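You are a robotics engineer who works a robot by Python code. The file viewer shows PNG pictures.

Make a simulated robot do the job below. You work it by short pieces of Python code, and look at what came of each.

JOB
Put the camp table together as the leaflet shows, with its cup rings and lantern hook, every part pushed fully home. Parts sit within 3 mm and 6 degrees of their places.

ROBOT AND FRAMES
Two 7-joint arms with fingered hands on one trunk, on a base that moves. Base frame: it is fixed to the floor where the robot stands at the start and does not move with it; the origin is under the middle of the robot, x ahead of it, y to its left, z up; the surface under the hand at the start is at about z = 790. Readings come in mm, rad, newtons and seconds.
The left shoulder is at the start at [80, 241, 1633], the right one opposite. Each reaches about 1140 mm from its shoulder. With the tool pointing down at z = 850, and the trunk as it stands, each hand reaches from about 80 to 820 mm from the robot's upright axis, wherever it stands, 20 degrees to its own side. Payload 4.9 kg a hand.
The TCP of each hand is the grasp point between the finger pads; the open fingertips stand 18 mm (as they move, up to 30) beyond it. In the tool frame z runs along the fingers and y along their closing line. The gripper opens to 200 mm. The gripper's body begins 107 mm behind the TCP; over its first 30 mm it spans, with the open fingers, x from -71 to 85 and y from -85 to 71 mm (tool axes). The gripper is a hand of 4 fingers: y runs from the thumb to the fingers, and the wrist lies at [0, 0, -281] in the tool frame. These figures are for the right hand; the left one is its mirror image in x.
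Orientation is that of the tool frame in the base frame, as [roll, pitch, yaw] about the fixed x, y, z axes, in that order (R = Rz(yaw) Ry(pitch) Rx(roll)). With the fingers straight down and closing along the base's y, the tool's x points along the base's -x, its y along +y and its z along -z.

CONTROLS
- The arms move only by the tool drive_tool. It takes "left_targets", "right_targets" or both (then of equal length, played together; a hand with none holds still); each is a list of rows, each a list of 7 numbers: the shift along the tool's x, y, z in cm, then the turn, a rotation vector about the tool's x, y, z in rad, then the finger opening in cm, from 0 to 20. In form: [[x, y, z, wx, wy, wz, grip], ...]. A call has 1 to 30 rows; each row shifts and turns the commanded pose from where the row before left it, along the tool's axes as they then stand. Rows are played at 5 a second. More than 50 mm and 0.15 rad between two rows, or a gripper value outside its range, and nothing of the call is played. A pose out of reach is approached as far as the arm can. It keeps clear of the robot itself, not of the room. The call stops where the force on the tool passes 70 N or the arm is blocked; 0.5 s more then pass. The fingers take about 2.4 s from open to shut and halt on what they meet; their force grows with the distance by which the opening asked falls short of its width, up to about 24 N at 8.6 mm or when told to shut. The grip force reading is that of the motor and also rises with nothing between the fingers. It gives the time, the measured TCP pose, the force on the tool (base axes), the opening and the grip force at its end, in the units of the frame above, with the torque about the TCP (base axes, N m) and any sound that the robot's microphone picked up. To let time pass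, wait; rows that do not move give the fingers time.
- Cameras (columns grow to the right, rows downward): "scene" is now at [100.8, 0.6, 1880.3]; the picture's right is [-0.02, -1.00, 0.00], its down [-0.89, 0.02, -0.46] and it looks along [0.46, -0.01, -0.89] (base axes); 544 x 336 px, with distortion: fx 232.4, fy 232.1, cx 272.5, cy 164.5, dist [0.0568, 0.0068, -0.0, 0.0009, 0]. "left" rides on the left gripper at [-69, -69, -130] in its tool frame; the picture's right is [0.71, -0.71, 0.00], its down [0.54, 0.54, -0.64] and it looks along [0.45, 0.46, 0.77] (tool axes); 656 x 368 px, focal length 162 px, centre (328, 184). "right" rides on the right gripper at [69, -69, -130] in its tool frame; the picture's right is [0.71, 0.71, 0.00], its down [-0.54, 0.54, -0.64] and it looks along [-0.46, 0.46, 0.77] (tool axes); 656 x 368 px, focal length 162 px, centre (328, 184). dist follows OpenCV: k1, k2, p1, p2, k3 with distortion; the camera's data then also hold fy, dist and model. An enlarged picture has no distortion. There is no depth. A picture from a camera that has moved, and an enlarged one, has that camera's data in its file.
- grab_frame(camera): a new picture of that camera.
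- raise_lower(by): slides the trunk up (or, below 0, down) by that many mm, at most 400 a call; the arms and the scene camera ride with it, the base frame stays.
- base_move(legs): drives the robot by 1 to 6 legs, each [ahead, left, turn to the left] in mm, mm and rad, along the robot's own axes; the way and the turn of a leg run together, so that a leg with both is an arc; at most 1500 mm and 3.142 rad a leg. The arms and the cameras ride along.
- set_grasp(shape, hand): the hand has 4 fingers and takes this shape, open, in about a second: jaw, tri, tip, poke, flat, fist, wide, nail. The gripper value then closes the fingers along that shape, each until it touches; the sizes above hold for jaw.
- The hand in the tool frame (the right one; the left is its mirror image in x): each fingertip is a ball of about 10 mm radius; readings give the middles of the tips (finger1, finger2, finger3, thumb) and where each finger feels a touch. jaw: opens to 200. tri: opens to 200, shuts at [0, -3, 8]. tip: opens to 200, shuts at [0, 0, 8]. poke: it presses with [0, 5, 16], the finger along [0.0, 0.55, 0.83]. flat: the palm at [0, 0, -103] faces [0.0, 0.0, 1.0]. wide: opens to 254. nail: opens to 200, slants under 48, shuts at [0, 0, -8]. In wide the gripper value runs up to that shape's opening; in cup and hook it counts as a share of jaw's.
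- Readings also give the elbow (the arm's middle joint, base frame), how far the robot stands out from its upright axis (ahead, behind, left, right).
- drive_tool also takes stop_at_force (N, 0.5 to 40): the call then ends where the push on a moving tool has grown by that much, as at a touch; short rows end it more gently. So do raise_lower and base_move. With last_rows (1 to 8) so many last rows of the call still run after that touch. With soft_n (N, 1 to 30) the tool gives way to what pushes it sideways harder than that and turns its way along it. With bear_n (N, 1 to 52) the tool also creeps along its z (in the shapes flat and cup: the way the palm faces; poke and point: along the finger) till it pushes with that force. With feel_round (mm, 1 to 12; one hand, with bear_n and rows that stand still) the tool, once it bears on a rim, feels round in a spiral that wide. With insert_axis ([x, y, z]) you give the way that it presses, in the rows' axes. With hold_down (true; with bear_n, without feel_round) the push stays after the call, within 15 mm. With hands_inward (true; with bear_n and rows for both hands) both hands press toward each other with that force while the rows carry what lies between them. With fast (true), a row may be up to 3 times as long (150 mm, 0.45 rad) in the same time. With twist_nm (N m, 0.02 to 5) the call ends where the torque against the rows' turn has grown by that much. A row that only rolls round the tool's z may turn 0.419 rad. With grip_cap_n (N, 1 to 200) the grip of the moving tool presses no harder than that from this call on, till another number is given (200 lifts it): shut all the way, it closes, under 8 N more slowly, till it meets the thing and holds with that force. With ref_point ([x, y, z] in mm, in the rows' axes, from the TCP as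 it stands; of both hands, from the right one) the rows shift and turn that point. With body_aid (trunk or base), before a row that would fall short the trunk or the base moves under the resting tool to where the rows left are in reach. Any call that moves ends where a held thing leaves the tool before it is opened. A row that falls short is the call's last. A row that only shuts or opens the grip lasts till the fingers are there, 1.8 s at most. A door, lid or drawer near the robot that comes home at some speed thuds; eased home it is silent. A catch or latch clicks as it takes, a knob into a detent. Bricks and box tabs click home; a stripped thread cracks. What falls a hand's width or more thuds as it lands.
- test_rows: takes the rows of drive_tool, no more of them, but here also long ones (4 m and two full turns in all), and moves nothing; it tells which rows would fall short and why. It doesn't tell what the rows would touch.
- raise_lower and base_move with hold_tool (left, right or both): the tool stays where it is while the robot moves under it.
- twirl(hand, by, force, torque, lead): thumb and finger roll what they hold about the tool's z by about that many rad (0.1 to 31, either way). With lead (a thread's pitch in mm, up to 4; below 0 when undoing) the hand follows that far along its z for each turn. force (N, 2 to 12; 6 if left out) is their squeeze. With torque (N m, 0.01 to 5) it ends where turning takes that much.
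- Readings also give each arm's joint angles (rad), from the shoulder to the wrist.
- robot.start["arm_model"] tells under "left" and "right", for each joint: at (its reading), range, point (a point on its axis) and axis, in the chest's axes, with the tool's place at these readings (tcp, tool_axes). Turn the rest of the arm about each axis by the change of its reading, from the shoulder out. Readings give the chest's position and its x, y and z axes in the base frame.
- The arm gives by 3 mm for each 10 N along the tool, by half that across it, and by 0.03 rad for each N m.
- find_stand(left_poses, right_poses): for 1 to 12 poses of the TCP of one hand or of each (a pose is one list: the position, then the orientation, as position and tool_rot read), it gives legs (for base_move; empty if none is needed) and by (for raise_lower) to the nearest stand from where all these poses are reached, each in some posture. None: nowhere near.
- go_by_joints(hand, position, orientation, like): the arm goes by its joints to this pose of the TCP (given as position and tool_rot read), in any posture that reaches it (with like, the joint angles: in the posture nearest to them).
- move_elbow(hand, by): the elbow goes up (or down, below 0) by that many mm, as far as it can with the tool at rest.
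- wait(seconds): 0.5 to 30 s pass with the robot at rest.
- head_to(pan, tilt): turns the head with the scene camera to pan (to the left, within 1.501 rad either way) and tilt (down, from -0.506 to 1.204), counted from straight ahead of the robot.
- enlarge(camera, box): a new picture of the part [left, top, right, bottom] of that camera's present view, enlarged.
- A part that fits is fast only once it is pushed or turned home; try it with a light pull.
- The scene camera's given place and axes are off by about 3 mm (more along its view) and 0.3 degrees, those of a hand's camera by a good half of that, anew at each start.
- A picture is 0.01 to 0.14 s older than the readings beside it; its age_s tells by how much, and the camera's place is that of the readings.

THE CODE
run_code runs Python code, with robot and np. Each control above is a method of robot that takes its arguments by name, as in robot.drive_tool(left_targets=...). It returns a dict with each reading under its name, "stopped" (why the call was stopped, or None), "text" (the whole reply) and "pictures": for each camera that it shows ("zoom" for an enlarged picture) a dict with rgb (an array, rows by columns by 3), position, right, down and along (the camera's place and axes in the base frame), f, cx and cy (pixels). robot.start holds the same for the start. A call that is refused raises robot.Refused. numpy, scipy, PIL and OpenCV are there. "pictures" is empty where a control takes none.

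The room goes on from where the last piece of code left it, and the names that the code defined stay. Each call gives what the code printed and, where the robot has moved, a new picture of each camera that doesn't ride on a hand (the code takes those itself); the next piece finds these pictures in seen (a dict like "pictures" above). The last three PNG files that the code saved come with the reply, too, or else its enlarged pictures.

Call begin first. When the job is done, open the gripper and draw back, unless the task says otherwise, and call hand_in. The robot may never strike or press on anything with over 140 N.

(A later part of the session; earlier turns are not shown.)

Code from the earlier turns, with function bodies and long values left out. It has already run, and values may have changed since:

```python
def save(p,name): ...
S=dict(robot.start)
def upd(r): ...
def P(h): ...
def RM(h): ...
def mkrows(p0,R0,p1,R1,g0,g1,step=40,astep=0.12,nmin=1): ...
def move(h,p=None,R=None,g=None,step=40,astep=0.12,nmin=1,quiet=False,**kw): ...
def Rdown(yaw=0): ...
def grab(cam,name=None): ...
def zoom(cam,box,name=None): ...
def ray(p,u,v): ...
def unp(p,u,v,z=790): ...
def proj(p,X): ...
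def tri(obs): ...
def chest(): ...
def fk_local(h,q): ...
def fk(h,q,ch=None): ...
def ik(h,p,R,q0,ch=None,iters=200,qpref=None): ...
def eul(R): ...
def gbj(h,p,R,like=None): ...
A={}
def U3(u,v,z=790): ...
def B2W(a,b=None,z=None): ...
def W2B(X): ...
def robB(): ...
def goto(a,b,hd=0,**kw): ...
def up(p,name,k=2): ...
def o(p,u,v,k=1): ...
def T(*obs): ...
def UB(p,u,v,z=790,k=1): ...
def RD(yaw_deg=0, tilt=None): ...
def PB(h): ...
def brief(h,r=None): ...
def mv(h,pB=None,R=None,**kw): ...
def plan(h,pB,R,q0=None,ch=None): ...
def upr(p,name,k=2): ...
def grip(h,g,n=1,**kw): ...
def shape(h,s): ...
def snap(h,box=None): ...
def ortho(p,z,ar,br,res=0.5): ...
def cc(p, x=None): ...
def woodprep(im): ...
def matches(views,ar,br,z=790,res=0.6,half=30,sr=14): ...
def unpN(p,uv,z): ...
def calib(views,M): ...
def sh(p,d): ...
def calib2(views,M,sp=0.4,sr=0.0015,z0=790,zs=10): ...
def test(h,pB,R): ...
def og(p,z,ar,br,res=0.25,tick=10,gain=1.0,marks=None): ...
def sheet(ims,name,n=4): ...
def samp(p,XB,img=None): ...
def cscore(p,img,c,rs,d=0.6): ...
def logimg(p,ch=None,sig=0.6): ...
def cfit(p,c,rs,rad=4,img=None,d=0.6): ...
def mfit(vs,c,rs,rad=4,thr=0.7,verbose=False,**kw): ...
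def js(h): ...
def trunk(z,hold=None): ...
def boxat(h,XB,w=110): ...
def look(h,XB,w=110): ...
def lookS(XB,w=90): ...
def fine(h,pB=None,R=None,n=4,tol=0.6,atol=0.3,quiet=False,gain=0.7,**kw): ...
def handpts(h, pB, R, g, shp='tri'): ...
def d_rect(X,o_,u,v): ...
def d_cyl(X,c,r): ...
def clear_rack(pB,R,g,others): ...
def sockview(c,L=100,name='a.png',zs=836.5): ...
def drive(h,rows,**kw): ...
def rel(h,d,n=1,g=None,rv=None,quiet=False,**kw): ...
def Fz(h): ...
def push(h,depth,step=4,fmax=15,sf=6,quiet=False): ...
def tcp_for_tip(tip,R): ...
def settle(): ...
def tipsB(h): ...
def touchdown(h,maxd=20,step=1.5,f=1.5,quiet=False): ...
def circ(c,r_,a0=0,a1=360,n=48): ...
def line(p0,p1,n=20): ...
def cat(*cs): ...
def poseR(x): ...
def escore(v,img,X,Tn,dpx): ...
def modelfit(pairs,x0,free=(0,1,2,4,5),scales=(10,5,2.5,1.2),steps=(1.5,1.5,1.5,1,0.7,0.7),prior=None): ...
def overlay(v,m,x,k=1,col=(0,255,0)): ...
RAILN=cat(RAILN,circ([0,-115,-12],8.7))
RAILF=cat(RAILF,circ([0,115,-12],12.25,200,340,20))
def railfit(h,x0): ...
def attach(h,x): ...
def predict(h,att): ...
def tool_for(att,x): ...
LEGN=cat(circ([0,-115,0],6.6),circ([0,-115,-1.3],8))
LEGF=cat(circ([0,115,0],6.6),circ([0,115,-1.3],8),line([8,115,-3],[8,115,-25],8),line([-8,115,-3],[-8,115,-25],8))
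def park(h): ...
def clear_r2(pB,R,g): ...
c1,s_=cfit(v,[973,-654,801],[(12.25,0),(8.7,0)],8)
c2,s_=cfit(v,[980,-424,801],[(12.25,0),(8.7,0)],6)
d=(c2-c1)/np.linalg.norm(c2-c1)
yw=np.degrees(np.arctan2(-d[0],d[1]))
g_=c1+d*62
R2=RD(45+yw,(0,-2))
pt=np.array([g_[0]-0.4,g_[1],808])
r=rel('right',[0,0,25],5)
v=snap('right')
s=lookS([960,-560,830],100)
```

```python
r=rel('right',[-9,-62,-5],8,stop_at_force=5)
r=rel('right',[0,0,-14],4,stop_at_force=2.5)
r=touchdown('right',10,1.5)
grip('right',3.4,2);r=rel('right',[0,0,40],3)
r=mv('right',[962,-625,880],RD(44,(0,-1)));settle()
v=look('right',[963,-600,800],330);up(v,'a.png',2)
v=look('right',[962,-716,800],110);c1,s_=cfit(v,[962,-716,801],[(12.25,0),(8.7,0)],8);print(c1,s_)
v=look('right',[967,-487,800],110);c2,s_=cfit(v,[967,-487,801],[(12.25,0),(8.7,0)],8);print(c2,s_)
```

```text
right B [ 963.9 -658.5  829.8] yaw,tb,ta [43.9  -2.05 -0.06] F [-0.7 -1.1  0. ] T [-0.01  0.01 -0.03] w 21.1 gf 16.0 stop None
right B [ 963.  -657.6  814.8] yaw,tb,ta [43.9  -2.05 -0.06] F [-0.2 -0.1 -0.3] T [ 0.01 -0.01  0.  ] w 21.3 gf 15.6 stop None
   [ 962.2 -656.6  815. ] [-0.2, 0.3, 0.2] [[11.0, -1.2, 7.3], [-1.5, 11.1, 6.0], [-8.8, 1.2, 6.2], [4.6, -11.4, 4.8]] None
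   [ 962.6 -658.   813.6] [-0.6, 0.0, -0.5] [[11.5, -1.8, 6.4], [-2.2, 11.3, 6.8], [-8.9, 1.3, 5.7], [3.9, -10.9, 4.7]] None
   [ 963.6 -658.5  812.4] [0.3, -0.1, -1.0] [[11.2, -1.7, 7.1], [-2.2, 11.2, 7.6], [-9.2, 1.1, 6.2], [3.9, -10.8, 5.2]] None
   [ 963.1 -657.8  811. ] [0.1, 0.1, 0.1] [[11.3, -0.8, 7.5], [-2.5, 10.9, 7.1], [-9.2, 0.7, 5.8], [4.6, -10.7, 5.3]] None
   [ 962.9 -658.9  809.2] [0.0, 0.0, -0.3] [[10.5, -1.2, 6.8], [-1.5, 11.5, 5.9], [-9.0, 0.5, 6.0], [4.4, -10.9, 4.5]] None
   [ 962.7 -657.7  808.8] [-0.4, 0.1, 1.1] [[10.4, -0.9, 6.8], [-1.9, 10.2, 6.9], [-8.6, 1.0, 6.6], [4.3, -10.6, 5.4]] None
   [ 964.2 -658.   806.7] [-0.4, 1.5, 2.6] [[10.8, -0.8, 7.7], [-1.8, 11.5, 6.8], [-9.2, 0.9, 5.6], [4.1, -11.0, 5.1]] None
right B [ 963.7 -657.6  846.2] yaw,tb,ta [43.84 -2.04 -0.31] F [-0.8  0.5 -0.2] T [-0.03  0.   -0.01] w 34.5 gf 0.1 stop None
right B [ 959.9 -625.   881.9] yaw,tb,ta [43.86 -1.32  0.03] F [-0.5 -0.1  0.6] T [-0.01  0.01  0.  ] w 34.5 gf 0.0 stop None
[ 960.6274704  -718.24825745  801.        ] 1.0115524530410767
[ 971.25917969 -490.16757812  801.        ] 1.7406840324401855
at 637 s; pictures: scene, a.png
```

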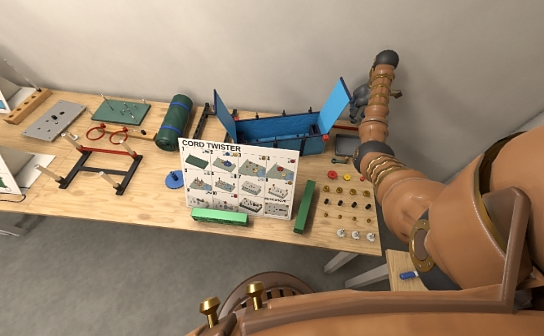

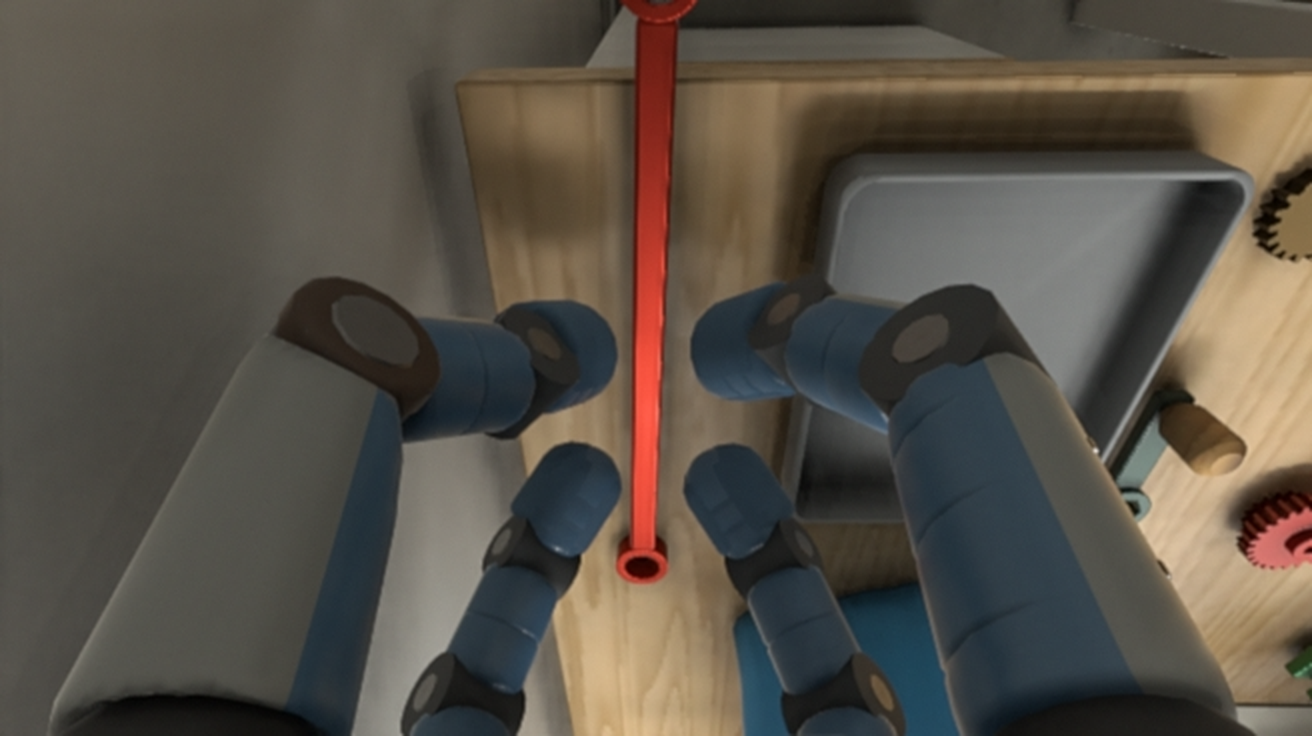

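```python
d=(c2-c1)/np.linalg.norm(c2-c1);yw=np.degrees(np.arctan2(-d[0],d[1]));g_=c1+d*113.5;print(yw,g_)
R2=RD(45+yw,(0,-0.5))
pt=np.array([g_[0],g_[1],808]);print(clear_r2(pt,R2,34))
r=mv('right',pt+[0,0,40],R2,stop_at_force=2.5);settle()
r=mv('right',pt+[0,0,22],R2,stop_at_force=2.5);settle();brief('right')
v=look('right',g_,200)
sheet([og(v,801,(940,990),(-680,-530),0.12,marks=[PB('right')[:2]])],'a.png');print(tipsB('right').round(1))
```

```text
-2.668842662550437 [ 965.9123992  -604.87136594  801.        ]
{'wall': np.float64(11.6), 'flap': np.float64(65.4), 'tray': np.float64(19.4)}
right B [ 966.9 -604.5  846.5] yaw,tb,ta [42.37 -0.3  -0.08] F [ 0.6 -1.  -0.7] T [0.02 0.03 0.07] w 34.5 gf 0.0 stop None
right B [ 964.1 -604.   827.7] yaw,tb,ta [42.38 -0.31  0.  ] F [-0.7  0.4  0. ] T [-0.01 -0.    0.  ] w 34.5 gf 0.0 stop None
right B [ 964.3 -604.   828. ] yaw,tb,ta [42.38 -0.31  0.  ] F [ 0.2  0.6 -0.2] T [-0.01  0.01  0.01] w 34.5 gf 0.0 stop None
[[ 943.7 -622.   819.9]
 [ 946.  -583.   820. ]
 [ 984.7 -585.5  820.8]
 [ 982.6 -623.6  819.7]]
at 641 s; pictures: scene, a.png
```

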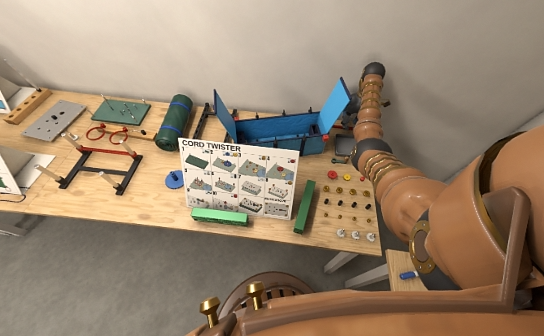

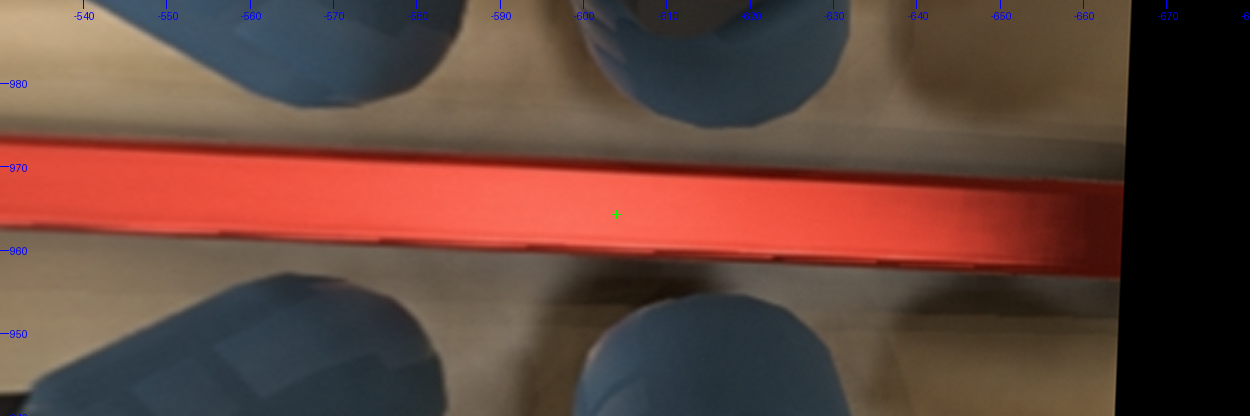

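```python
r=rel('right',[0.3,0,-13],4,stop_at_force=2.5);assert not r['stopped']
r=touchdown('right',14,1.5)
r=grip('right',0,3,grip_cap_n=12);brief('right');print(r.get('right_touch'),S['right_fingertips'])
r=rel('right',[0,0,30],5);print(r.get('right_touch'))
assert r.get('right_touch') and all(t is not None for t in r['right_touch'])
r=rel('right',[-10,-70,30],6)
r=rel('right',[-90,0,30],6);js('right')
r=upd(robot.raise_lower(by=300));brief('right');print(r.get('right_touch'))
v=snap('right');up(v,'a.png',2)
```

```text
right B [ 966.8 -604.4  815.9] yaw,tb,ta [42.38 -0.31  0.  ] F [ 0.  -0.4  0.3] T [ 0.01  0.01 -0.03] w 34.5 gf 0.1 stop None
   [ 965.9 -604.3  814.3] [-0.5, -0.9, -0.3] None None
   [ 966.2 -605.2  813.3] [1.2, 0.4, 0.3] None None
   [ 967.3 -606.4  810.7] [0.4, -0.7, 1.1] None None
   [ 966.7 -603.8  809.3] [0.6, -0.2, 0.5] None None
   [ 966.2 -603.9  809.1] [0.2, -1.0, 2.1] [[24.5, 3.2, 20.3], None, [-25.5, 4.6, 19.4], None] None
right B [ 966. -604.  809.] yaw,tb,ta [42.38 -0.31  0.  ] F [ 0.2 -0.1  0.5] T [-0.02  0.02 -0.03] w 21.3 gf 11.8 stop None
[[12.3, -2.4, 6.5], [-3.5, 11.9, 6.2], [-10.7, 3.2, 6.1], [4.9, -12.4, 6.0]] [[16.5, 2.4, 5.9], [2.3, 17.0, 6.2], [-16.6, -3.3, 6.1], [-0.5, -17.6, 6.1]]
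right B [ 966.  -606.2  839.6] yaw,tb,ta [42.37 -0.47 -0.01] F [-0.1 -0.3 -0.8] T [ 0.03 -0.   -0.03] w 21.5 gf 12.5 stop None
[[11.9, -2.9, 5.5], [-2.9, 12.6, 5.6], [-11.5, 3.5, 6.2], [4.9, -13.2, 6.5]]
right B [ 954.5 -674.8  868.6] yaw,tb,ta [42.37 -0.42 -0.29] F [ 0.1  1.  -0.7] T [0.   0.   0.03] w 22.1 gf 12.4 stop None
right B [ 865.1 -674.8  898.1] yaw,tb,ta [42.37 -0.66 -0.38] F [ 0.4 -0.3 -0.9] T [-0.02  0.02  0.02] w 21.4 gf 12.1 stop None
right [0.578, 0.538, 0.11, 1.412, -0.063, -1.934, -2.583] elbow [ 474. -569. 1068.]
right B [ 865.4 -675.4 1197.3] yaw,tb,ta [42.37 -0.37 -0.33] F [ 0.1 -0.8 -0.1] T [ 0.02 -0.03  0.02] w 21.1 gf 11.2 stop None
[[12.3, -2.9, 5.9], [-2.7, 12.0, 6.8], [-10.5, 3.4, 6.7], [4.9, -11.8, 6.2]]
at 656 s; pictures: scene, a.png
```

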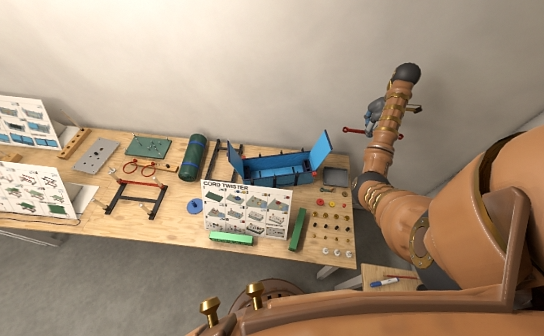

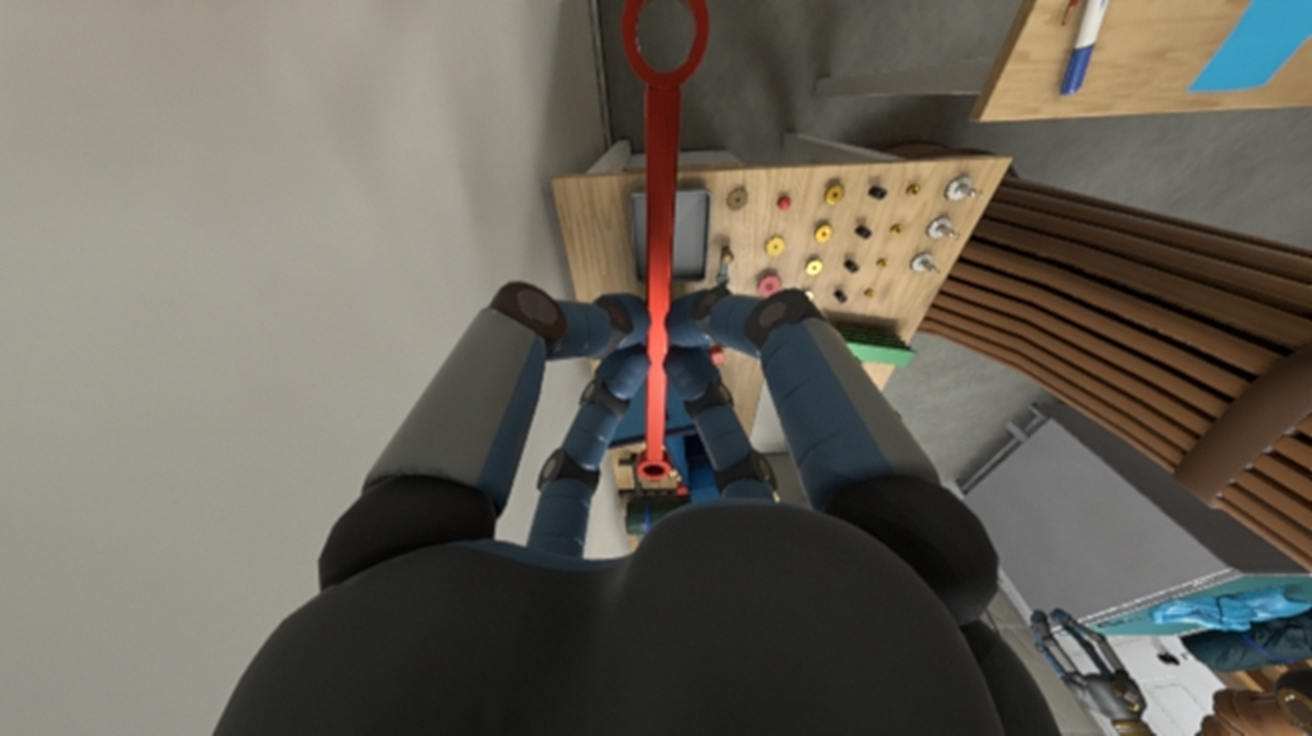

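```python
r=goto(-130,700);settle();brief('right');print(S.get('right_touch'))
r=upd(robot.head_to(pan=-0.2,tilt=1.1))
r=mv('right',[500,440,1170],RD(45),step=25);js('right')
r=upd(robot.raise_lower(by=-60))
r=mv('right',[475,474,965],RD(45),step=20);settle();js('right')
p=PB('right')
xr,vn,vf=railfit('right',np.r_[p[0],p[1]+2,p[2]-4,0,0,0]);
xr,s=modelfit([(vn,RAILN),(vf,RAILF)],np.r_[p[0],p[1]+2,p[2]-4,0,0,0],free=(0,1,2,3,4,5),scales=(14,8,4,2,1.2));print(xr.round(2),s)
ATT=attach('right',xr)
ln=look('right',[501,360,931],110);lf=look('right',[502,590,931],110)
xl_,s=modelfit([(ln,LEGN),(lf,LEGF)],[501,475,932,0,0,-0.4],free=(0,1,2,5));print(xl_.round(2),s)
sheet([overlay(vn,RAILN,xr),overlay(vf,RAILF,xr),overlay(ln,LEGN,xl_),overlay(lf,LEGF,xl_)],'a.png',2)
```

```text
base [-120.999  698.883   -0.011] None
right B [ 480.9   49.7 1197.9] yaw,tb,ta [17.57 -0.13 -0.41] F [-0.4 -1.3 -0.3] T [-0.02 -0.01  0.01] w 21.1 gf 12.3 stop None
[[12.6, -3.1, 6.6], [-3.6, 11.9, 6.3], [-11.6, 3.3, 7.5], [5.5, -11.6, 6.9]]
right B [ 501.6  439.8 1169.6] yaw,tb,ta [44.84 -0.06  0.1 ] F [ 0.6 -0.  -0.3] T [-0.01 -0.    0.  ] w 22.2 gf 11.5 stop None
right [-0.426, 0.298, 0.557, 1.761, -0.168, -2.009, -2.548] elbow [ 112.  504. 1312.]
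right B [477.9 474.6 964.6] yaw,tb,ta [44.95 -0.15 -0.15] F [-0.2 -0.5  0.1] T [-0.01  0.01  0.02] w 22.2 gf 12.5 stop None
right [-0.508, 0.166, 0.546, 1.559, -0.087, -1.693, -2.41] elbow [  62.  493. 1237.]
rail [479.01 480.03 961.41  -2.28   0.4   -0.52] 0.44 rel tcp [ 1.1  5.8 -3.4] ends [478.  365.1 966. ] [480.  594.9 956.8]
[477.85 476.33 960.73  -0.79   0.33  -1.07] 0.5588007940762285
[503.54 473.95 933.2    0.     0.    -1.35] 0.35087908231295073
at 674 s; pictures: scene, a.png
```

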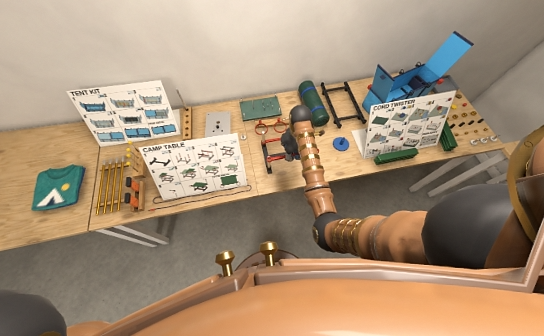

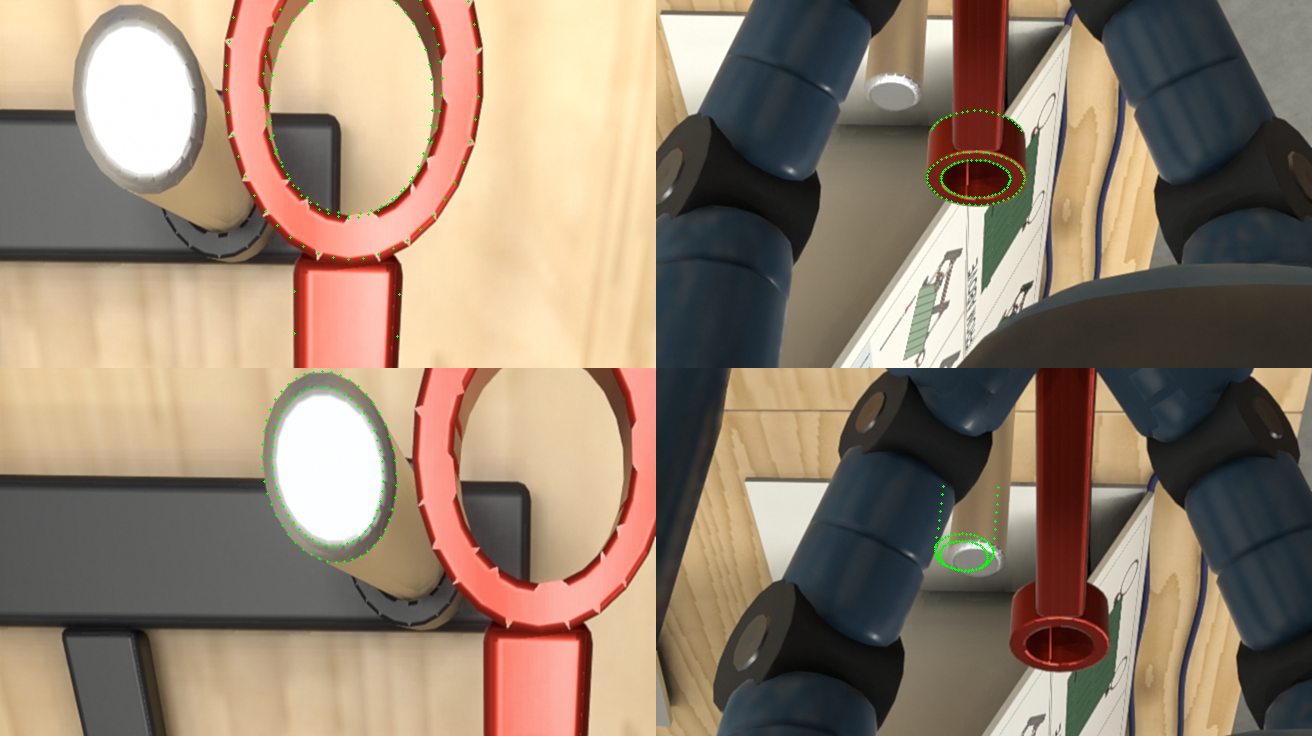

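```python
LEGF=cat(circ([0,115,0],6.6),circ([0,115,-1.3],8))
for z in(932,933.5,935):
    a_,b_=UB(ln,330,99,z),UB(lf,319,190.5,z);print(a_,b_,np.linalg.norm(a_-b_))
a_,b_=UB(ln,330,99,934),UB(lf,319,190.5,934)
x0=np.r_[(a_+b_)/2,0,0,np.degrees(np.arctan2(a_[0]-b_[0],230))]
xl_,s=modelfit([(ln,LEGN),(lf,LEGF)],x0,free=(0,1,2,5),scales=(2.5,1.2));print(x0.round(2),xl_.round(2),s)
pt,Rt=tool_for(ATT,[xl_[0],xl_[1],xl_[2]+17,0,0,xl_[5]])
r=mv('right',pt+[0,0,5],Rt,step=10);r=rel('right',[0,0,-5],2,stop_at_force=2);settle()
xr,vn,vf=railfit('right',predict('right',ATT));ATT=attach('right',xr)
sheet([overlay(vn,[RAILN,LEGN],[xr,xl_]),overlay(vf,[RAILF,LEGF],[xr,xl_]),vn['rgb'],vf['rgb']],'a.png',2)
```

```text
[500.7 358.6 932. ] [503.5 591.4 932. ] 232.81683787905027
[500.5 358.8 933.5] [503.2 589.4 933.5] 230.61580604980222
[500.3 358.9 935. ] [503.  587.5 935. ] 228.61594432584968
[501.8 473.8 934.    0.    0.   -0.7] [501.61 474.22 935.03   0.     0.    -0.53] 0.4267776409784953
right B [499.7 470.4 959.9] yaw,tb,ta [45.82 -0.61  0.76] F [ 0.4 -0.5  0.4] T [ 0.    0.02 -0.04] w 22.2 gf 12.2 stop None
right B [499.5 472.4 954.7] yaw,tb,ta [45.82 -0.66  0.71] F [-0.7  0.4  0.9] T [-0.01  0.03  0.02] w 22.2 gf 12.0 stop None
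rail [500.25 474.76 949.91  -0.92  -0.22  -0.07] 0.59 rel tcp [ 0.8  2.4 -4.9] ends [500.1 359.8 951.8] [500.4 589.7 948.1]
at 676 s; pictures: scene, a.png
```

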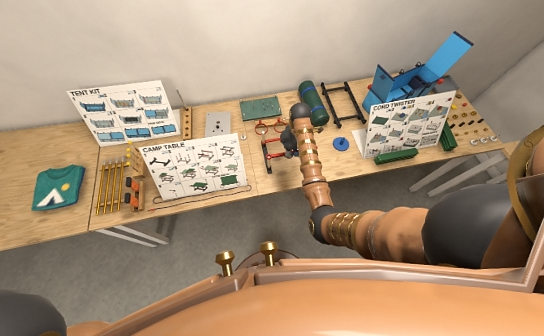

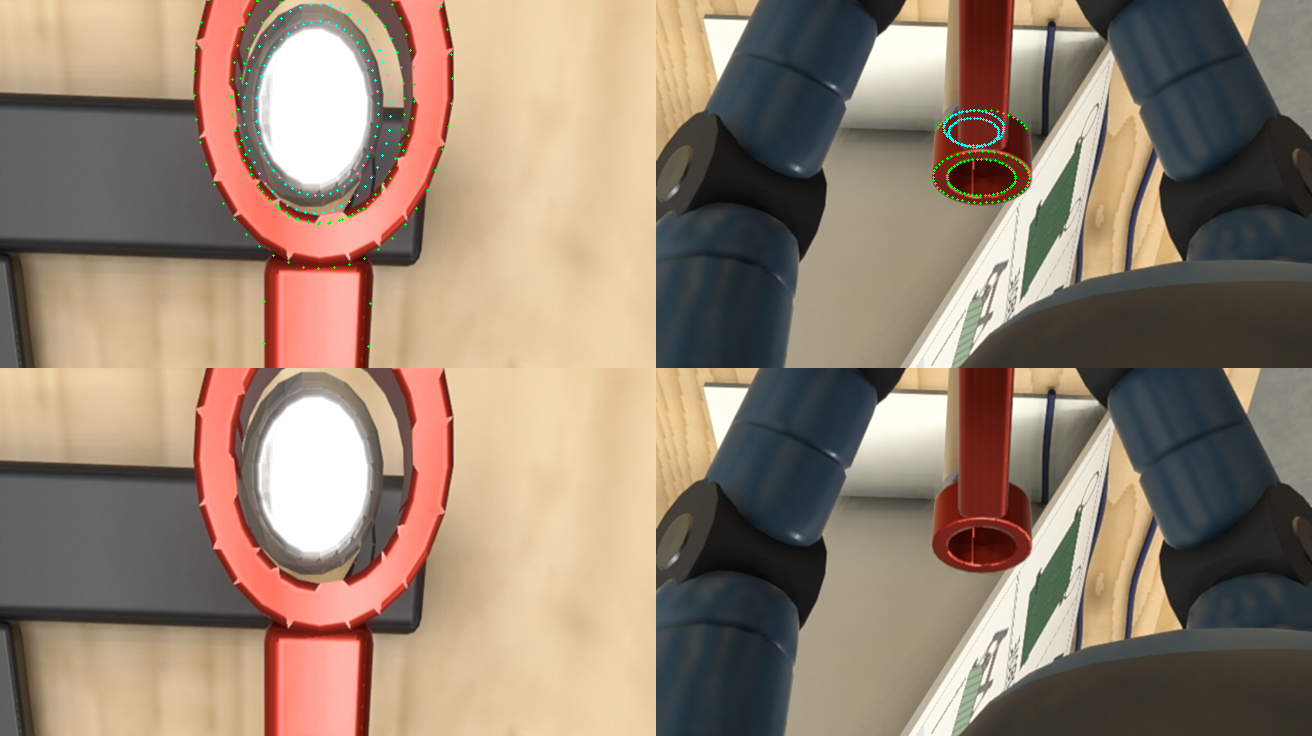

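```python
print(UB(vn,312,105,935),UB(vf,320.5,133,935))
r=rel('right',[1.3,0,0],2,rv=[0.5,0,-0.15])
push('right',18,3,2.5,2.5)
vn=look('right',predict('right',ATT)[:3]+[0,-110,0],110);vf=look('right',predict('right',ATT)[:3]+[0,115,0],110)
sheet([vn['rgb'],vf['rgb']],'a.png',2)
```

```text
[501.2 358.7 935. ] [502.  589.3 935. ]
right B [500.1 472.6 955.6] yaw,tb,ta [45.19 -0.54  1.08] F [0.5 0.  0. ] T [-0.03 -0.01  0.02] w 22.3 gf 12.4 stop None
  z [500.5 473.1 951.3] F [-0.2  0.8 -0.9] T [-0.01  0.03  0.  ] 
  z [500.6 473.3 950.1] F [-0.6 -0.2 -0.2] T [0.01 0.01 0.02] 
  z [501.1 472.5 946.1] F [ 0.4 -0.8  0.3] T [-0.02 -0.02  0.  ] 
  z [500.1 472.2 941.4] F [ 0.5 -1.2  0.7] T [-0.02  0.    0.01] 
  z [501.4 472.4 940.7] F [ 0.3 -0.5 -0.4] T [-0.05  0.   -0.01] 
  z [501.2 472.2 937.8] F [ 1.8 -0.4 -0.7] T [-0.01 -0.02  0.02]
at 683 s; pictures: scene, a.png
```

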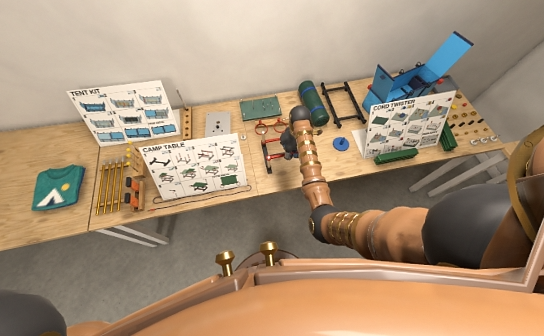

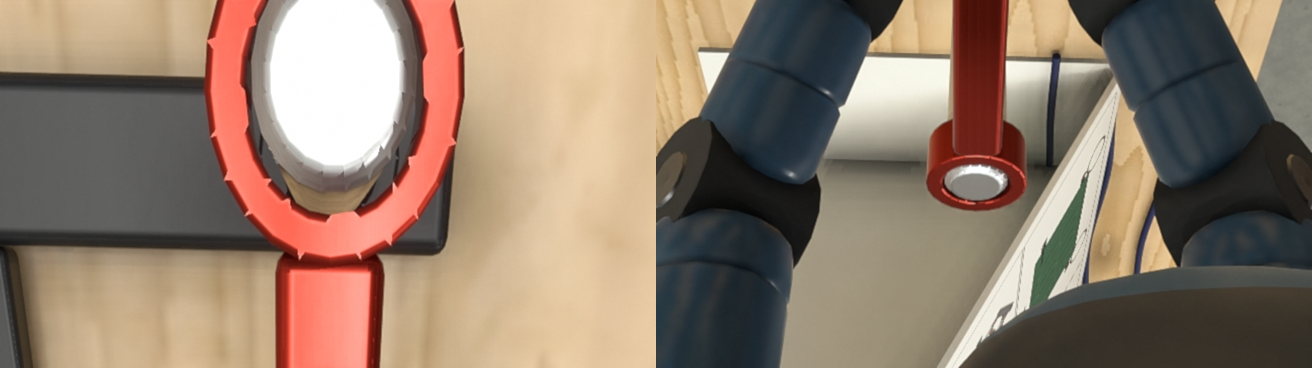

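```python
r=rel('right',[0,0,-76],19,stop_at_force=3);assert not r['stopped']
hd=push('right',21,3,5,6);print(hd)
grip('right',4,2,grip_cap_n=200);r=rel('right',[0,0,32],2)
grip('right',0.5,2)
r=mv('right',[501.3,474,878],RD(44.5),stop_at_force=3);settle()
r=touchdown('right',16,2,quiet=True);brief('right')
hd=push('right',15,3,25,30);print(hd)
r=rel('right',[0,0,30],3)
vn=look('right',[502,590,842],110);vf=look('right',[501,362,842],110)
r=rel('right',[0,0,130],4)
r=mv('right',[560,250,1130],RD(0));js('right')
s=lookS([575,475,870],110)
sheet([vn['rgb'],vf['rgb']],'a.png',2);up(s,'b.png',2)
```

```text
right B [500.1 472.7 862. ] yaw,tb,ta [45.31 -0.74  1.04] F [ 1.  -1.5  0.2] T [-0.03 -0.03 -0.01] w 21.2 gf 12.3 stop None
  z [500.5 473.5 860.1] F [ 0.8 -0.4 -0.2] T [-0.04 -0.05 -0.01] 
  z [501.2 472.5 855.9] F [ 0.7 -1.6 -0.3] T [-0.01 -0.    0.04] 
  z [499.6 471.2 852. ] F [ 1.5  0.1 -0.2] T [-0.1  -0.01  0.  ] 
  z [499.6 471.5 851.8] F [ 1.1 -0.6  0.6] T [-0.05  0.    0.02] stopped in row 2 (right hand): the force on the tool changed by as much as was asked; the commanded pose now lies on the row's line, as far along as the tool got
  z [499.6 471.4 851.8] F [ 0.5 -1.1 -1. ] T [-0.07 -0.   -0.01] stopped in row 2 (right hand): the force on the tool changed by as much as was asked; the commanded pose now lies on the row's line, as far along as the tool got
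  z [499.6 471.4 851.8] F [ 0.9 -1.6  0.3] T [-0.07  0.01  0.02] stopped in row 2 (right hand): the force on the tool changed by as much as was asked; the commanded pose now lies on the row's line, as far along as the tool got
  z [499.6 471.4 851.7] F [-0.5 -0.4  0.2] T [-0.1  -0.04  0.  ] stopped in row 2 (right hand): the force on the tool changed by as much as was asked; the commanded pose now lies on the row's line, as far along as the tool got
[]
right B [500.4 474.7 884.8] yaw,tb,ta [45.31 -0.86  1.16] F [-0.2  0.3 -0.2] T [-0.01  0.02 -0.01] w 39.7 gf 0.0 stop None
right B [500.2 472.8 878.1] yaw,tb,ta [44.78  0.1   0.02] F [0.1 1.1 0.3] T [ 0.01 -0.02 -0.01] w 7.4 gf 6.4 stop None
right B [501.2 471.7 868.1] yaw,tb,ta [44.78  0.1   0.02] F [-0.4  0.1  0.3] T [-0.01  0.01 -0.02] w 4.6 gf 0.0 stop stopped in row 1 (right hand): the force on the tool changed by as much as was asked; the commanded pose now lies on the row's line, as far along as the tool got
  z [500.8 471.7 867.7] F [ 0.2 -1.1  5.9] T [-0.06  0.02 -0.03] 
  z [502.3 472.  866.4] F [-1.7  0.7 15.1] T [ 0.11  0.06 -0.01] 
  z [501.1 473.3 867.1] F [-3.4  0.9 23.2] T [0.16 0.14 0.06] 
  z [501.7 470.3 865.3] F [-5.1 -1.6 27.2] T [-0.02  0.17  0.01] 
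[]
right B [502.3 472.  883.8] yaw,tb,ta [44.9   0.15  0.15] F [-0.2  0.5  0.1] T [-0.02  0.04  0.02] w 4.1 gf 0.0 stop None
right B [ 502.4  474.1 1013.3] yaw,tb,ta [44.84 -0.06  0.27] F [-0.4 -0.3 -1. ] T [-0.03  0.02  0.03] w 4.1 gf 0.1 stop None
right B [ 557.7  244.5 1132.7] yaw,tb,ta [-0.15 -0.06 -0.09] F [-0.1  0.6 -0.4] T [-0.02  0.03  0.  ] w 4.1 gf 0.0 stop None
right [-0.133, 0.562, 0.688, 1.494, -0.368, -1.922, -2.189] elbow [ 219.  466. 1307.]
at 711 s; pictures: scene, a.png, b.png
```

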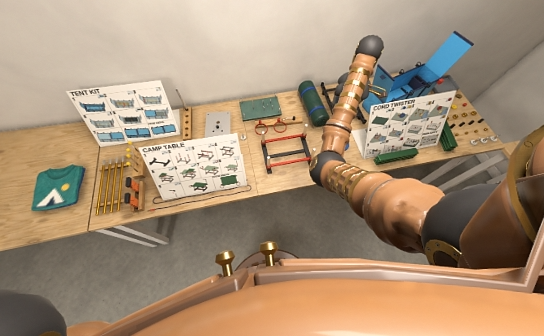

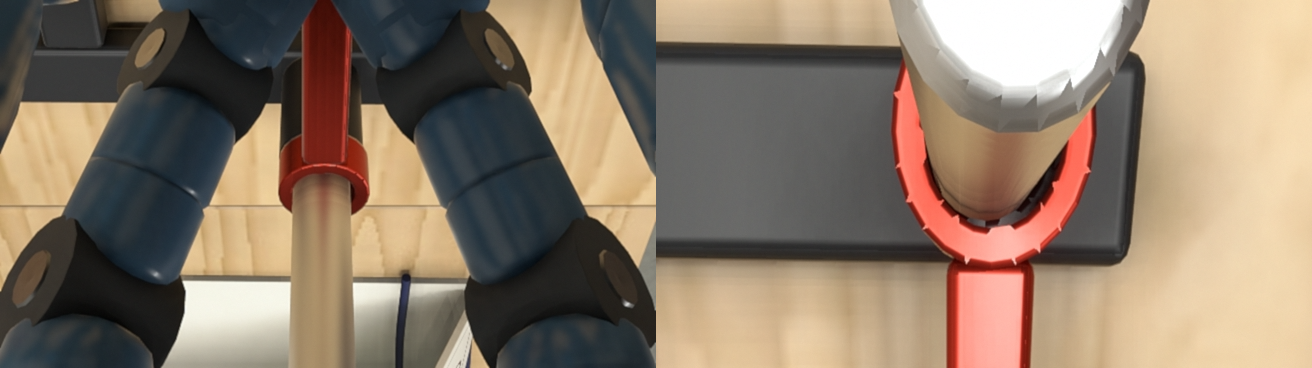

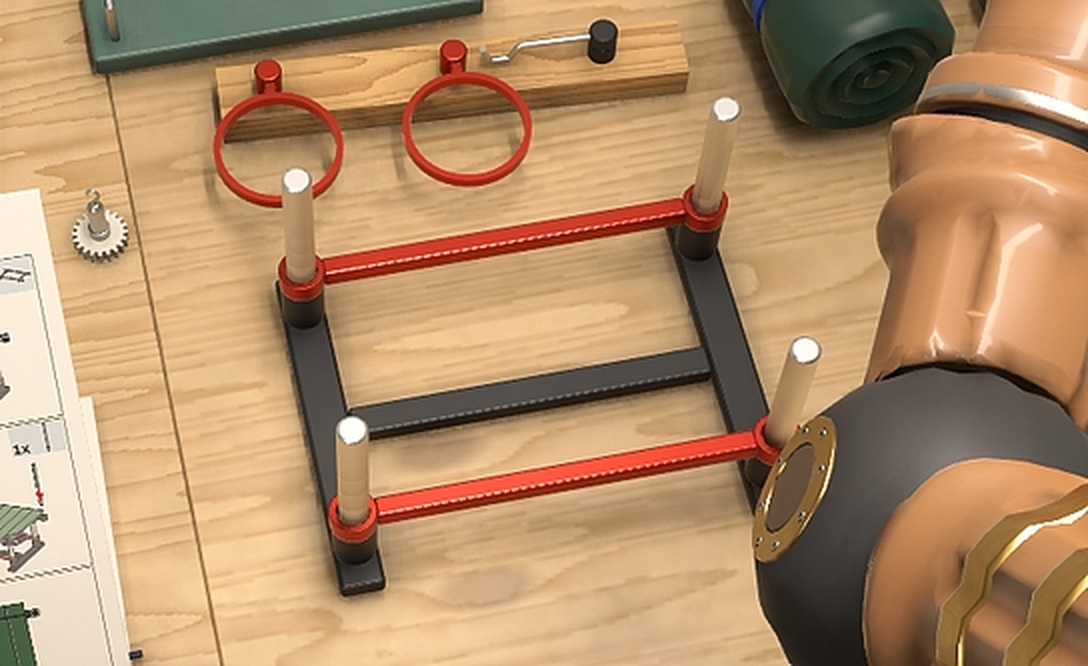

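```python
trunk(1740)
r=mv('right',[520,440,1200],RD(-45));js('right')
r=goto(40,400);settle();brief('right')
r=upd(robot.head_to(pan=-0.2,tilt=1.0))
r=mv('right',[700,420,1170],RD(-45))
s=lookS([850,80,830],150);up(s,'a.png',2);A['tf_s']=s
grip('right',20,3)
r=mv('right',[830,140,1170],RD(-45));js('right');settle()
TF=[look('right',[850,80,820],220)];upr(TF[0],'b.png',2)
```

```text
chest [87.1, 706.8, 1741.0] None
right B [ 520.4  440.  1202.5] yaw,tb,ta [-45.24   0.55   0.1 ] F [-0.1 -0.2  0.2] T [-0.01  0.02 -0.01] w 4.1 gf 0.1 stop None
right [-0.656, 0.452, 0.902, 1.728, -0.384, -1.998, -1.15] elbow [ 147.  565. 1347.]
base [ 36.974 396.113  -0.006] None
right B [ 684.   135.9 1202. ] yaw,tb,ta [-45.01   0.55   0.18] F [ 0.6 -0.1 -1. ] T [-0.04 -0.02 -0.01] w 4.1 gf 0.1 stop None
right B [ 700.5  420.1 1169.7] yaw,tb,ta [-45.07   0.02   0.23] F [-0.1 -0.2 -0.1] T [-0.02  0.    0.  ] w 4.1 gf 0.1 stop None
right B [ 830.2  138.4 1171.4] yaw,tb,ta [-44.95   0.1   -0.27] F [-0.9  0.7 -0.3] T [-0.01 -0.02  0.  ] w 199.8 gf 0.1 stop None
right [-0.398, 0.74, 0.778, 1.161, -0.503, -1.716, -1.108] elbow [ 426.  250. 1430.]
at 726 s; pictures: scene, a.png, b.png
```

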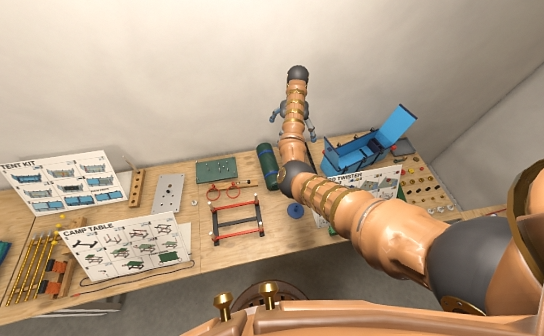

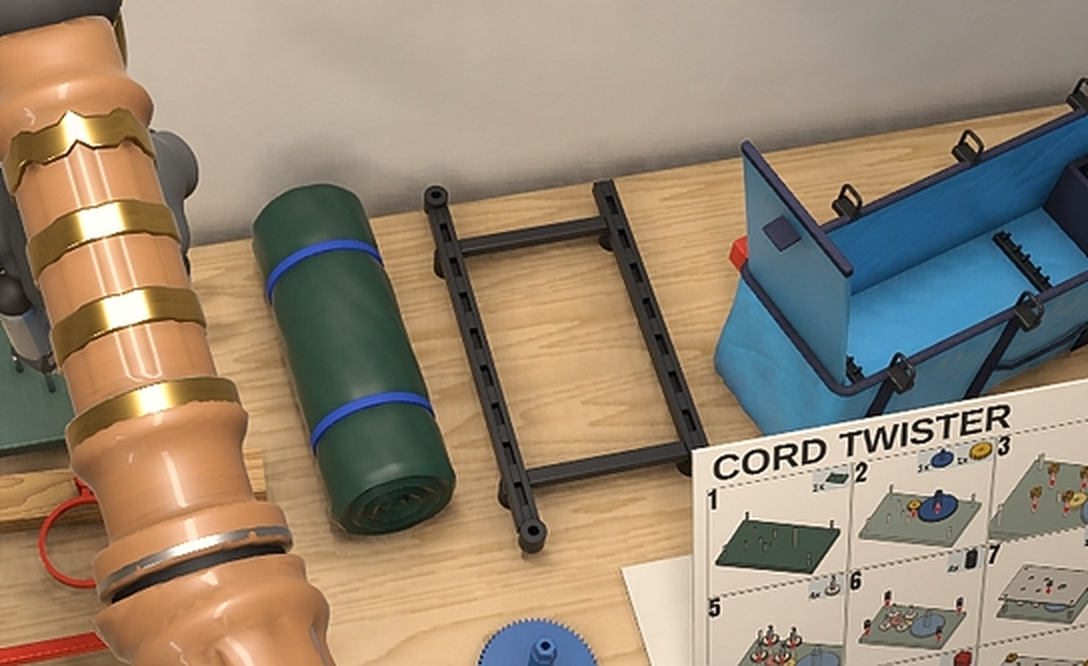

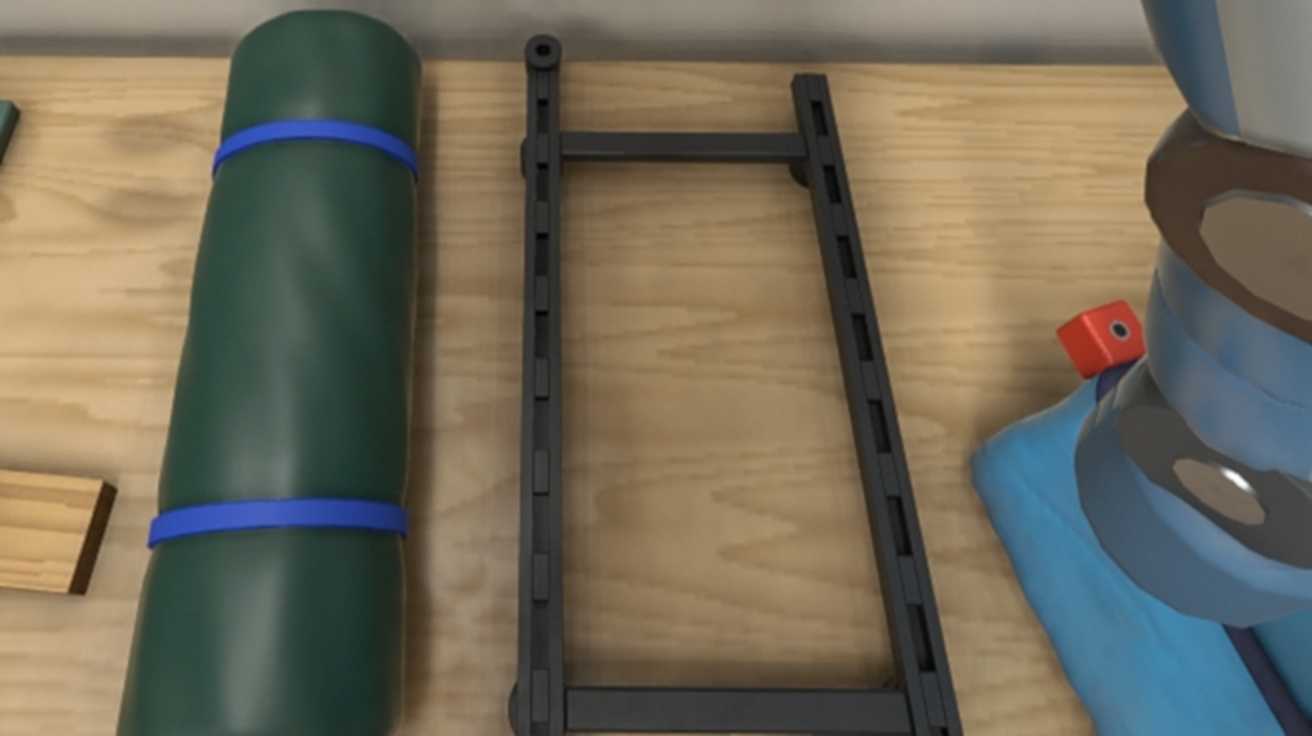

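```python
grip('right',6,3)
TF=[]
r=mv('right',[800,170,1100],RD(-45));r=upd(robot.raise_lower(by=-110));js('right')
for pos in([800,170,990],[800,110,1000],[900,130,1000]):
    r=mv('right',pos,RD(-45),stop_at_force=4,step=40);settle()
    TF.append([look('right',[700,170,830],110),look('right',[700,20,830],110),look('right',[960,170,830],110),look('right',[960,20,830],110),look('right',[830,95,830],330)])
js('right')
sheet([t[4]['rgb'][::-1,::-1] for t in TF],'a.png',2)
z=830
sheet([og(t[4],z,(640,1030),(-60,260),0.62,tick=20,gain=1.6) for t in TF],'b.png',3)
```

```text
right B [ 798.8  171.1 1101. ] yaw,tb,ta [-45.01   0.06   0.11] F [-0.3  1.   1.3] T [ 0.   -0.04 -0.01] w 59.3 gf 0.1 stop None
right [-0.48, 0.648, 0.826, 1.145, -0.456, -1.613, -1.051] elbow [ 388.  259. 1295.]
right B [798.6 170.1 990. ] yaw,tb,ta [-45.01   0.14   0.19] F [-0.5 -0.2  0.4] T [0.02 0.03 0.05] w 59.3 gf 0.1 stop None
right B [801.3 108.4 999.6] yaw,tb,ta [-45.01   0.1    0.23] F [ 0.  -0.4  0.1] T [-0.   -0.02 -0.04] w 59.3 gf 0.1 stop None
right B [ 900.9  129.5 1001.1] yaw,tb,ta [-44.9   -0.19  -0.14] F [-0.5 -0.4  1.3] T [-0.   -0.02  0.01] w 59.3 gf 0.1 stop None
right [-0.148, 0.956, 0.698, 0.508, -0.567, -1.365, -0.972] elbow [ 502.  178. 1400.]
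at 743 s; pictures: scene, a.png, b.png
```

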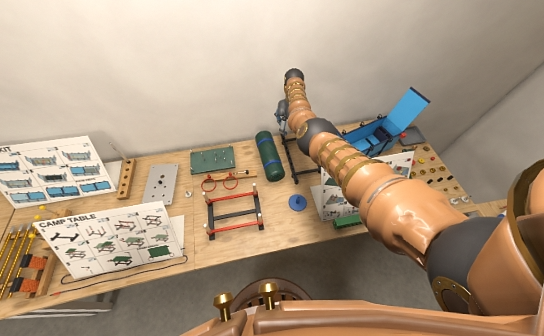

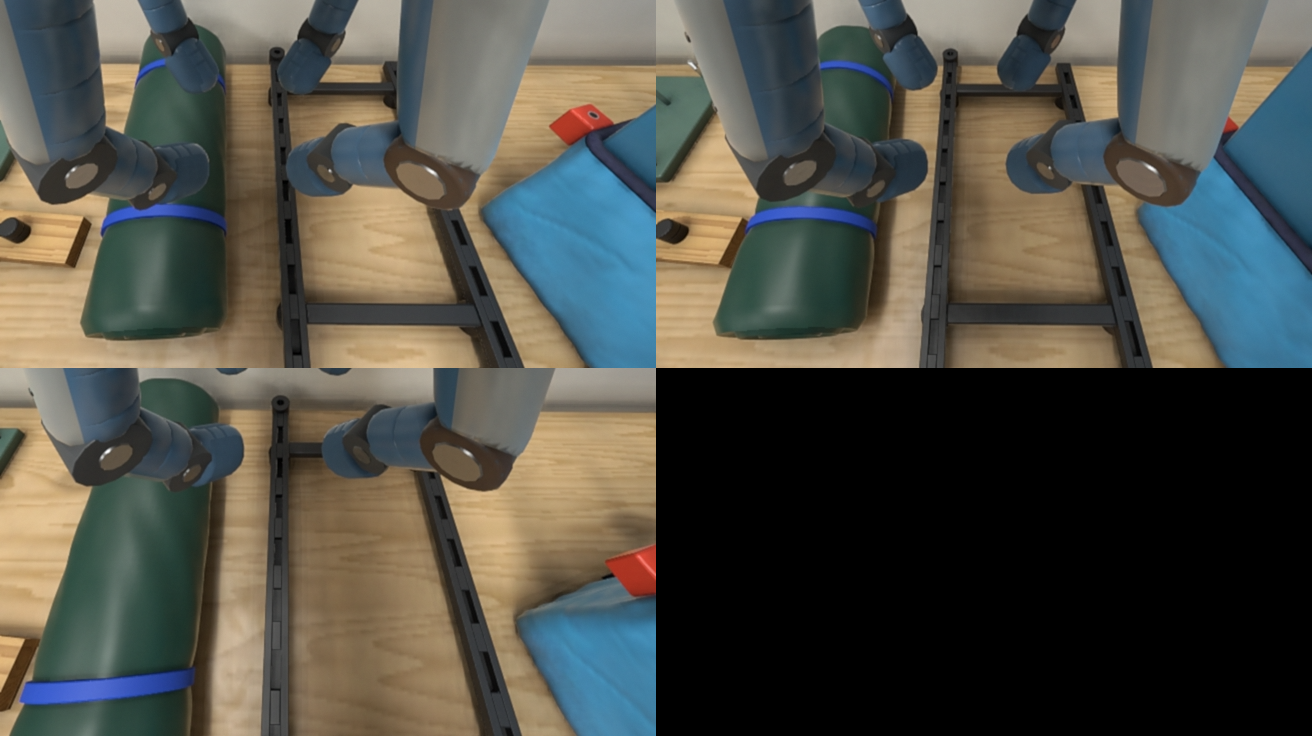

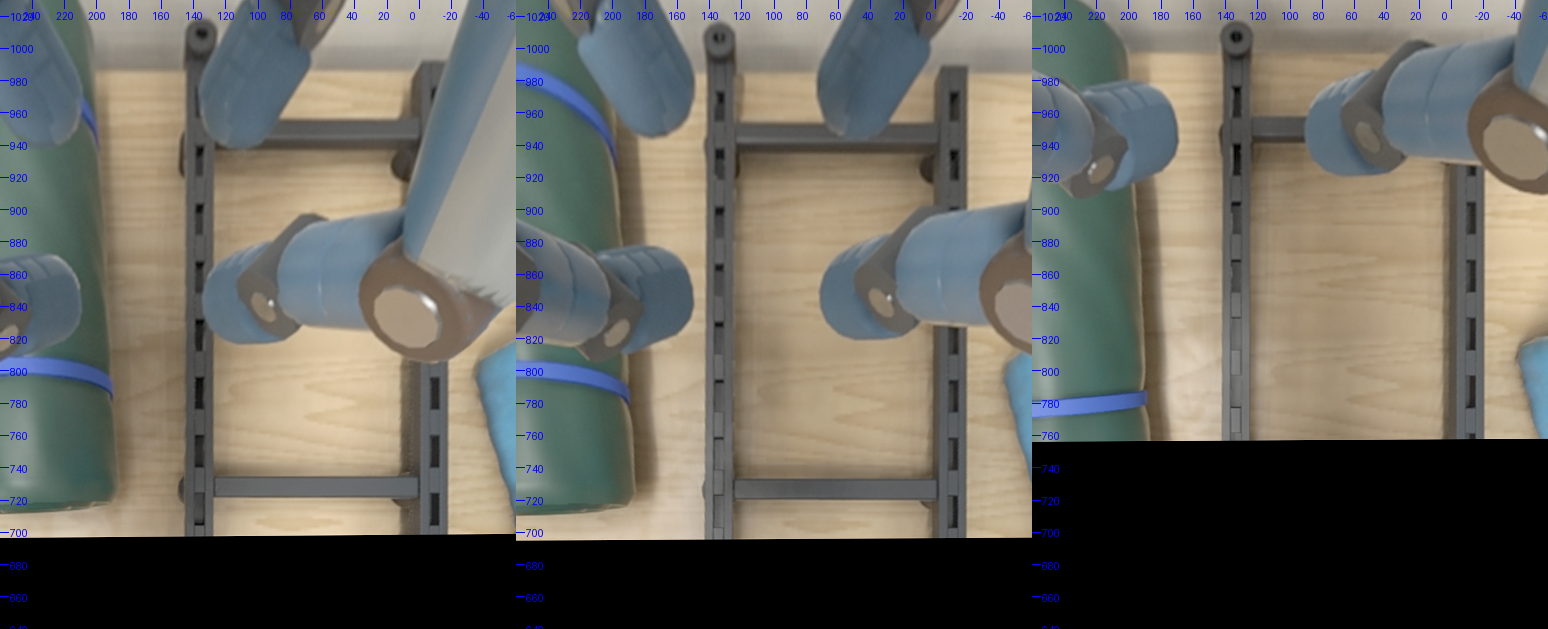

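```python
ts=A['tf_s']
r=mv('right',[800,170,1010],RD(-180));js('right');settle()
TG=[]
for pos in([760,120,990],[880,120,990]):
    r=mv('right',pos,RD(-180),stop_at_force=4);settle()
    TG.append([look('right',[680,134,822],110),look('right',[680,-14,822],110),look('right',[838,134,822],110),look('right',[838,-14,822],110),look('right',[990,134,822],110),look('right',[990,-14,822],110),snap('right')])
js('right')
up(TG[0][-1],'a.png',2)
sheet([v['rgb'] for v in TG[0][:2]+TG[1][2:6]],'b.png',2)
print('flap front top',T(o(ts,850,273,2),o(A['top'],966,391,3)),T(o(ts,745,143,2),o(A['top'],966,391,3)))
```

```text
right B [ 799.2  171.9 1008.9] yaw,tb,ta [179.89  -0.11  -0.15] F [-0.7 -0.  -0.2] T [0.   0.   0.03] w 59.3 gf 0.1 stop None
right [-0.634, 0.806, 1.218, 1.192, -0.744, -1.545, 1.14] elbow [ 411.  316. 1333.]
right B [760.6 118.  991.5] yaw,tb,ta [179.89  -0.11  -0.09] F [-0.4  0.1 -0.7] T [ 0.   -0.01 -0.01] w 59.3 gf 0.0 stop None
right B [879.3 119.3 988.4] yaw,tb,ta [-179.71    0.34    0.2 ] F [-0.3  0.4 -0.5] T [ 0.01 -0.03  0.02] w 59.3 gf 0.1 stop None
right [-0.272, 0.962, 1.098, 0.658, -0.843, -1.347, 1.237] elbow [ 492.  215. 1390.]
flap front top (array([ 638.1,    4.3, 1261.7]), [40.12, 40.12]) (array([ 792.4,  -12. , 1122.3]), [0.36, 0.36])
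at 759 s; pictures: scene, a.png, b.png
```

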